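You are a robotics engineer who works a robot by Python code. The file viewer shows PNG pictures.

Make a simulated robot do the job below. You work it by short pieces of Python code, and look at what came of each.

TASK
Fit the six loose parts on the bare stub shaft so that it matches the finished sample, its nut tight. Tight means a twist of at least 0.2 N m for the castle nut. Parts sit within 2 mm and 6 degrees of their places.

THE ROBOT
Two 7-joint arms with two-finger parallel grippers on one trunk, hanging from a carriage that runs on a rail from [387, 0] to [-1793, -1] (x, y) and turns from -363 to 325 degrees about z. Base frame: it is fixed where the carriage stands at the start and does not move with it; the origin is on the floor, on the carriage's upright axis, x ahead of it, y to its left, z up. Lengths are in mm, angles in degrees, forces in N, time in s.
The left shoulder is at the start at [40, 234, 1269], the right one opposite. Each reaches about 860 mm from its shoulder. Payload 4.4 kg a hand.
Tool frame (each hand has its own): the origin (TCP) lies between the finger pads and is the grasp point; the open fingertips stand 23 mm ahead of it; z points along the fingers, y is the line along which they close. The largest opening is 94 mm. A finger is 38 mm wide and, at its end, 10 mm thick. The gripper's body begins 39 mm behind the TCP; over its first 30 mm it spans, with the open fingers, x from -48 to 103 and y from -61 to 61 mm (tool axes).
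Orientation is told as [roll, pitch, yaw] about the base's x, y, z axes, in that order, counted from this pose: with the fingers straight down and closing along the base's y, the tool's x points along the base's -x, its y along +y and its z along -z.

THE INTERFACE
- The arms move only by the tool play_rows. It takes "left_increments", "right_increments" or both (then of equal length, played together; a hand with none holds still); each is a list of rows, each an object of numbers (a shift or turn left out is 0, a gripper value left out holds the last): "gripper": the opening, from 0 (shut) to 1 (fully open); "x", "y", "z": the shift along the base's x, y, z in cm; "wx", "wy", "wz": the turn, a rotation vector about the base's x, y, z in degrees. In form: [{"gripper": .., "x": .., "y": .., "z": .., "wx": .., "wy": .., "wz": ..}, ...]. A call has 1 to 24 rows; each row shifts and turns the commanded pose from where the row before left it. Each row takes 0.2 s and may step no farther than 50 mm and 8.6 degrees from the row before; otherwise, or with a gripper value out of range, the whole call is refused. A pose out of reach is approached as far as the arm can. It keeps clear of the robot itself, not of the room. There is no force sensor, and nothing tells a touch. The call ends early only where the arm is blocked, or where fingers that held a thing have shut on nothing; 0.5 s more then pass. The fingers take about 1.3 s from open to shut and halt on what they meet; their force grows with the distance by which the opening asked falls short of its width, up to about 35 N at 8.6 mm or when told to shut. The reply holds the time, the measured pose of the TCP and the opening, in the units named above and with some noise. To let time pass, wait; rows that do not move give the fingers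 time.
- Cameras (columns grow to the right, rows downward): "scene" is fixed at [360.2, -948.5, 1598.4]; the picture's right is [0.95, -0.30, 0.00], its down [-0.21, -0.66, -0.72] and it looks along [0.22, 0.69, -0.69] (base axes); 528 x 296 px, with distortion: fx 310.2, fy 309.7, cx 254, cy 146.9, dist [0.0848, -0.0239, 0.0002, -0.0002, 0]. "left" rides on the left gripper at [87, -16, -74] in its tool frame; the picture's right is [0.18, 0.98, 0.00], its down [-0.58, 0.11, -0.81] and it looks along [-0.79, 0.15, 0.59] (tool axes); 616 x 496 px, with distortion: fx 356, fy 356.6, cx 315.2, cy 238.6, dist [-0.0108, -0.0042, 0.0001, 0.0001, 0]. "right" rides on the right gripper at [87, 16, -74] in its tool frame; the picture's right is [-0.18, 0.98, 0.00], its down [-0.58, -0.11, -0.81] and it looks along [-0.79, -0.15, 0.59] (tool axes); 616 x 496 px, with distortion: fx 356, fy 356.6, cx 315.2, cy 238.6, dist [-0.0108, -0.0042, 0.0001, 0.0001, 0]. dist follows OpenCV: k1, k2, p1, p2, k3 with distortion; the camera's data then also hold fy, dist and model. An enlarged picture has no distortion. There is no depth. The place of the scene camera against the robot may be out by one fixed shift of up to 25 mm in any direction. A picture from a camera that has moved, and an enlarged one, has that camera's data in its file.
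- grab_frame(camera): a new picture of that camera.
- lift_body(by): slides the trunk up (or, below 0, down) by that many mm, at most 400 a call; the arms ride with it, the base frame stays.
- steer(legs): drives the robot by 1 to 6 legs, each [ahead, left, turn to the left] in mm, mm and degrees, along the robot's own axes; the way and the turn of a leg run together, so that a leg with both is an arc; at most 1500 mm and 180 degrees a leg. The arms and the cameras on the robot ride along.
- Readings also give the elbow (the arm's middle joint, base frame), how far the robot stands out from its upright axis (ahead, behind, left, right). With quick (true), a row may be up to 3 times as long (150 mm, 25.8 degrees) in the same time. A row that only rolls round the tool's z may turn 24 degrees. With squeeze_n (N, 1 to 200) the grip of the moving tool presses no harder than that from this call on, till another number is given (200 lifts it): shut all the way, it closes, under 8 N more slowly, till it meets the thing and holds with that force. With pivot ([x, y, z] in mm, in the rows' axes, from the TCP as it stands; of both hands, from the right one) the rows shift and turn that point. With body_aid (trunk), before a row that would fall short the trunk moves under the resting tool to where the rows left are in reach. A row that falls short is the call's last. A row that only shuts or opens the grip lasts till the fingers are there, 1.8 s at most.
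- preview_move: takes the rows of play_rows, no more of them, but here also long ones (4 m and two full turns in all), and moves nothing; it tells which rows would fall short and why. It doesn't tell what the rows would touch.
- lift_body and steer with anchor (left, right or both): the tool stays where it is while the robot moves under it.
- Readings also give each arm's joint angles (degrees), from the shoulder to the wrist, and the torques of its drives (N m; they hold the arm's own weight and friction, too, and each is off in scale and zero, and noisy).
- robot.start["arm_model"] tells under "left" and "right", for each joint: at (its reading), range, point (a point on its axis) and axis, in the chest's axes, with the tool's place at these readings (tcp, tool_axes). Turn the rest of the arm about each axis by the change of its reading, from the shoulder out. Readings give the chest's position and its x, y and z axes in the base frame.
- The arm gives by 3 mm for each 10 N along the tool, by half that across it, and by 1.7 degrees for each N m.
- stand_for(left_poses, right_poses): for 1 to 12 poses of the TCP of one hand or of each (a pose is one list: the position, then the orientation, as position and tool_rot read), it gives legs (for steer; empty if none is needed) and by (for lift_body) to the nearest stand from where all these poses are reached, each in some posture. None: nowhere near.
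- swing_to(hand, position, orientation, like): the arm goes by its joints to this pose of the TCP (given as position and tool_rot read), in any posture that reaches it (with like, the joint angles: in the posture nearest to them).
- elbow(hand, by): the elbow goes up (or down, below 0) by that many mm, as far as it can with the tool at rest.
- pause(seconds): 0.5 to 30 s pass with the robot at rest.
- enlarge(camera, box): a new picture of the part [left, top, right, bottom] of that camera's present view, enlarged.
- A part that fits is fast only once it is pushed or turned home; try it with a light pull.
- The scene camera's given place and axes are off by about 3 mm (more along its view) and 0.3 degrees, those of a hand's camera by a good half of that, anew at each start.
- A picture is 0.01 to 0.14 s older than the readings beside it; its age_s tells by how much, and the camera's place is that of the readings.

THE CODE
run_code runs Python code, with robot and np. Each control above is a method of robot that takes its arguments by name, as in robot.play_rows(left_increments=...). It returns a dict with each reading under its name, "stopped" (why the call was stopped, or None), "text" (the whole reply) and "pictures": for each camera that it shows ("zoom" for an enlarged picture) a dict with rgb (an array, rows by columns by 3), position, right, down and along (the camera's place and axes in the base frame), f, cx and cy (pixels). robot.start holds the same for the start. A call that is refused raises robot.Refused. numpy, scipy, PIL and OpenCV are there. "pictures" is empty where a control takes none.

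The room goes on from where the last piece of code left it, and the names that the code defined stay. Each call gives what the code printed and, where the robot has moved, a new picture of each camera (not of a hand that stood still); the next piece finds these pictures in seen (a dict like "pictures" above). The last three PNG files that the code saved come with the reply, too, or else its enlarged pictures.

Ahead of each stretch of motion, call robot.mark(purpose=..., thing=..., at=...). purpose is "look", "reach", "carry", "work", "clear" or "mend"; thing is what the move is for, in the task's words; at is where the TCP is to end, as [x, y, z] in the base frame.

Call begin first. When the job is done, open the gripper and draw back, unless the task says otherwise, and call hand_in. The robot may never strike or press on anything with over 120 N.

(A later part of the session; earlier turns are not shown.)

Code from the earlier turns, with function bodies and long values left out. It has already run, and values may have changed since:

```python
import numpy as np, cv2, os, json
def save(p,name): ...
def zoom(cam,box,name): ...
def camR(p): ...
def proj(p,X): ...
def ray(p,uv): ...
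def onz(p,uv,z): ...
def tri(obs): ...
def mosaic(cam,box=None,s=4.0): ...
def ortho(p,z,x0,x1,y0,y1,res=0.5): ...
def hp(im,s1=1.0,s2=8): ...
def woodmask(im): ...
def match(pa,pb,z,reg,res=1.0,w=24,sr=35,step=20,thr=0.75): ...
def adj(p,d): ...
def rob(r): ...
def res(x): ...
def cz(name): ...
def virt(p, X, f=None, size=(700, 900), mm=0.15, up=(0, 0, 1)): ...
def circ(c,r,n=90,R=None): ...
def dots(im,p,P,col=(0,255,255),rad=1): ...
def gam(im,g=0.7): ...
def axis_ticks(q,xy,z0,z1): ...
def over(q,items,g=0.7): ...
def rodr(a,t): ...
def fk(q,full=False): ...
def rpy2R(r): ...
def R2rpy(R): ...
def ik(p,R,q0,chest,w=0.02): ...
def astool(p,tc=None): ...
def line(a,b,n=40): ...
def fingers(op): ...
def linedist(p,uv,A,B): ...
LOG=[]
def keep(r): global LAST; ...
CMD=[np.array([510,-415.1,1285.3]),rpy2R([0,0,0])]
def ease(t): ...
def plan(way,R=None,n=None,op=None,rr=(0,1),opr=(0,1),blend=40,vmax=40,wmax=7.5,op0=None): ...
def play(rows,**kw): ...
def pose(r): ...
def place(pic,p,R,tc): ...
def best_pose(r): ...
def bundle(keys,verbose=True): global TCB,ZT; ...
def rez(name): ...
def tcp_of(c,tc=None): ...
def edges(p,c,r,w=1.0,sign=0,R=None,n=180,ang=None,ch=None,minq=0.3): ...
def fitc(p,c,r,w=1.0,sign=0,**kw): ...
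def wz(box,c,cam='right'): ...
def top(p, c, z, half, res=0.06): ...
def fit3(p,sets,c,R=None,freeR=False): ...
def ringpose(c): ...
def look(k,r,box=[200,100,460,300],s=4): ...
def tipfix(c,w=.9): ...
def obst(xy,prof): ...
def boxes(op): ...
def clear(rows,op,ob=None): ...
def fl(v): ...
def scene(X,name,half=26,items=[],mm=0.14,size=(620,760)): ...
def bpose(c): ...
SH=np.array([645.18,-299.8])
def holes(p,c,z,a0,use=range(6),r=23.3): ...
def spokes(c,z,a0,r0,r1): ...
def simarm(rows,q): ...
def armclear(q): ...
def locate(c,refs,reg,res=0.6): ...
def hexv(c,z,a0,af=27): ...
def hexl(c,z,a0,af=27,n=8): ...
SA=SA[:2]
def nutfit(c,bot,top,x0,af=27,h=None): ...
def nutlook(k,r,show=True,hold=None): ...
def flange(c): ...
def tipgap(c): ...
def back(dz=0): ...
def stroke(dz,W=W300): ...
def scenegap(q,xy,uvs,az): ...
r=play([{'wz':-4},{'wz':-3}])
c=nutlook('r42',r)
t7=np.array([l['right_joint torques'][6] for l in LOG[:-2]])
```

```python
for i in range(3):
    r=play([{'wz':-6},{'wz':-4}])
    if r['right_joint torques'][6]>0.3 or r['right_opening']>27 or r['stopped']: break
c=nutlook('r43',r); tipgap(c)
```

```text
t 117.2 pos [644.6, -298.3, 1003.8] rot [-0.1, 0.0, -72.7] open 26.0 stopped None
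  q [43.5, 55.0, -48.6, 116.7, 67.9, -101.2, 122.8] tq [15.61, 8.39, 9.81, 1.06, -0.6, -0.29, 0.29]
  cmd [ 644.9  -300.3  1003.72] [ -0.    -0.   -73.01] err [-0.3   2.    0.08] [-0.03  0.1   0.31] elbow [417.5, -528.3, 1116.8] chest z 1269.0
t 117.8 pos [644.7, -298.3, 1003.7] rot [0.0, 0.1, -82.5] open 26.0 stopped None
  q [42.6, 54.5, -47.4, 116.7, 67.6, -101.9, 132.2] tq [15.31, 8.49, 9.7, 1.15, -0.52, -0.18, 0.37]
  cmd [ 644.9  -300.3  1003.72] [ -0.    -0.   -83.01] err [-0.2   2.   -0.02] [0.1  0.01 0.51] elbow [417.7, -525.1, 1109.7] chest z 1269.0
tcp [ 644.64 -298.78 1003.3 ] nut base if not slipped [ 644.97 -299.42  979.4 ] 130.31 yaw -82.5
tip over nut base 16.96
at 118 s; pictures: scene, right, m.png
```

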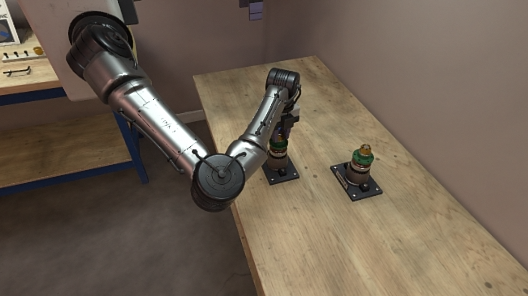

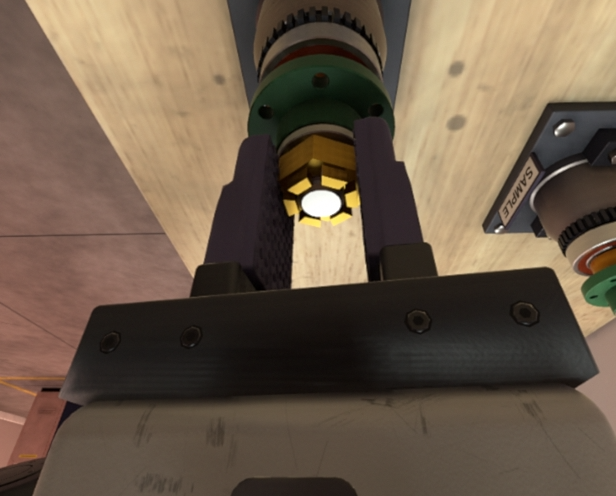

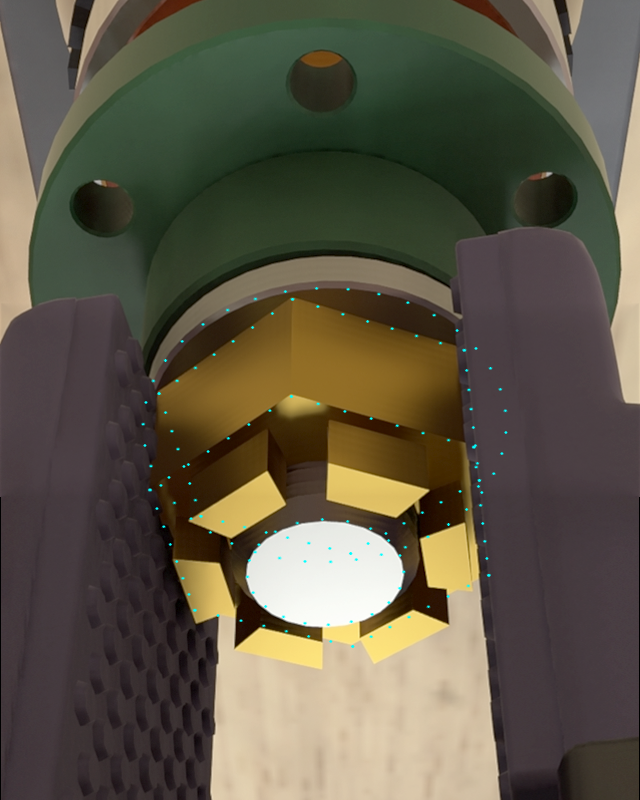

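```python
end=np.array([520,-380,1230.])
rows=plan([CMD[0]+[0,0,90],end],blend=50,vmax=38)
pv=robot.preview_move(right_increments=rows)['text']; print(len(rows),pv); clear(rows,50)
assert pv.startswith('every')
robot.mark(purpose='clear',thing='castle nut',at=fl(end))
r=play([{'gripper':50/94}])
c=nutlook('r44',r); tipgap(c)
r=play(rows)
q,im=scene([*SH,955],None,items=[]); q2,im2=scene([*SA,955],None); save(np.hstack([im,im2]),'s.png')
```

```text
11 every row is in reach
clearance [13, 18, 33, 57, 85, 111, 135, 161, 186, 208, 225]
t 118.8 pos [646.1, -299.7, 1003.2] rot [0.0, 0.0, -82.9] open 50.2 stopped None
  q [42.5, 54.5, -47.3, 116.6, 67.5, -101.9, 132.7] tq [15.5, 7.14, 8.81, 2.35, -0.02, -0.09, -0.05]
  cmd [ 644.9  -300.3  1003.72] [ -0.    -0.   -83.01] err [ 1.2   0.6  -0.52] [ 0.   -0.    0.11] elbow [417.7, -525.1, 1109.7] chest z 1269.0
tcp [ 645.52 -299.83 1002.85] nut base if not slipped [ 645.85 -300.51  978.95] 129.87 yaw -82.9
tip over nut base 16.64
t 121.5 pos [520.5, -379.9, 1230.5] rot [0.1, 0.0, -82.9] open 50.2 stopped None
  q [72.2, 82.5, -45.6, 133.4, 107.4, -110.6, 136.1] tq [9.58, 4.27, 8.02, -2.75, 0.05, -0.14, -0.1]
  cmd [ 520. -380. 1230.] [ -0.    -0.   -83.01] err [0.5 0.1 0.5] [ 0.01 -0.1   0.11] elbow [311.2, -603.4, 1269.6] chest z 1269.6
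at 121 s; pictures: scene, right, m.png, s.png
```

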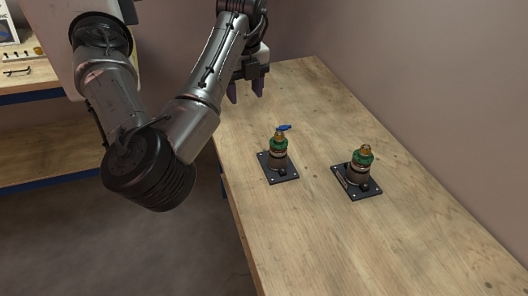

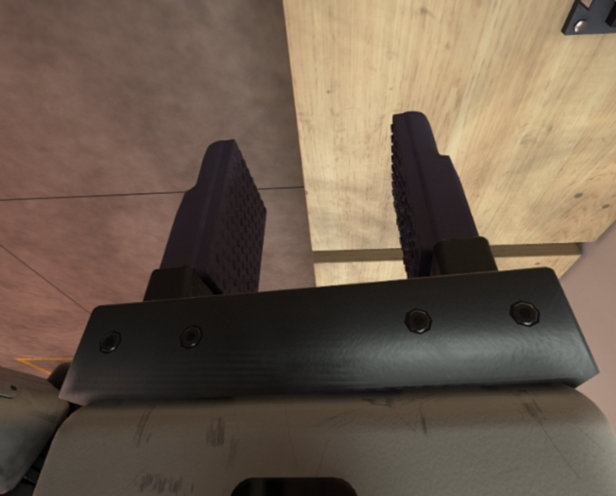

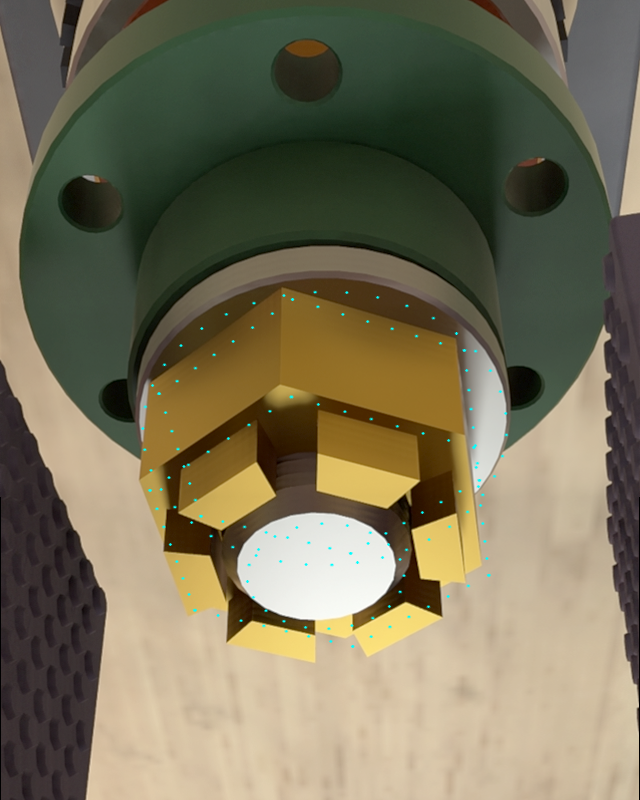

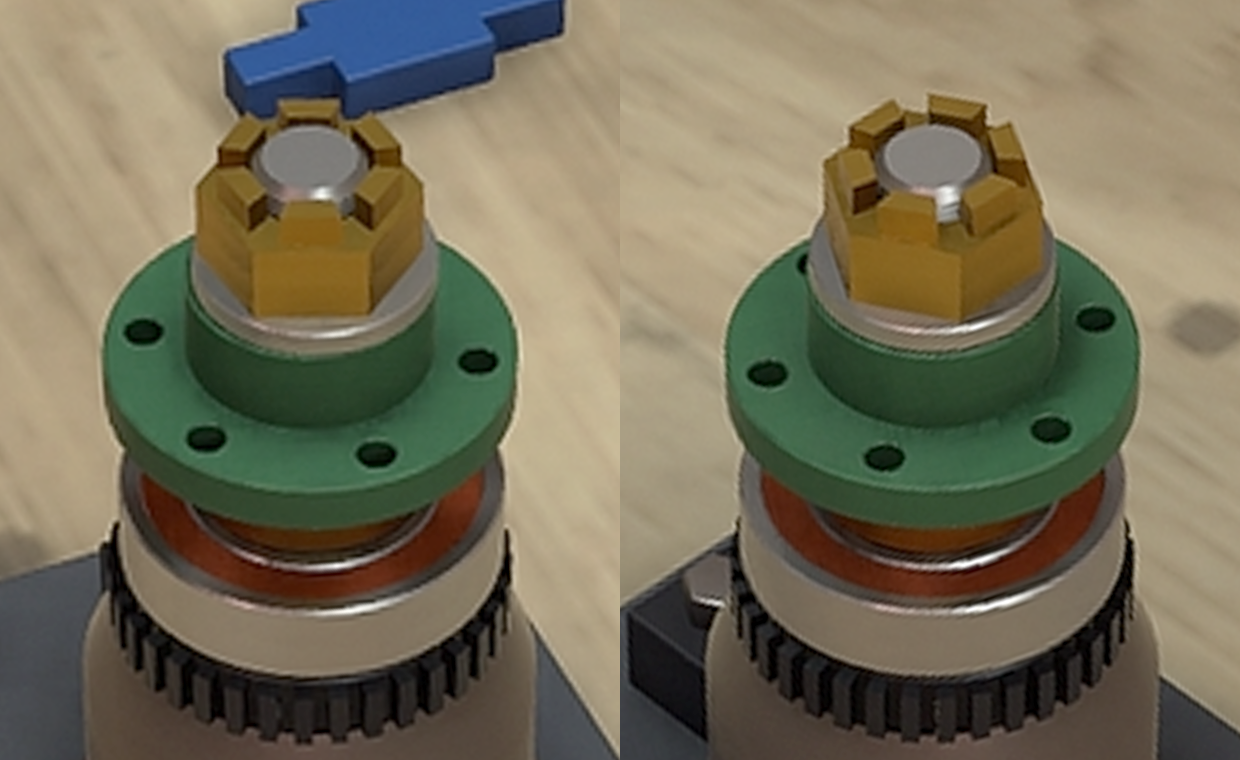

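Request:
hand_in()

```text
Handed in.
```

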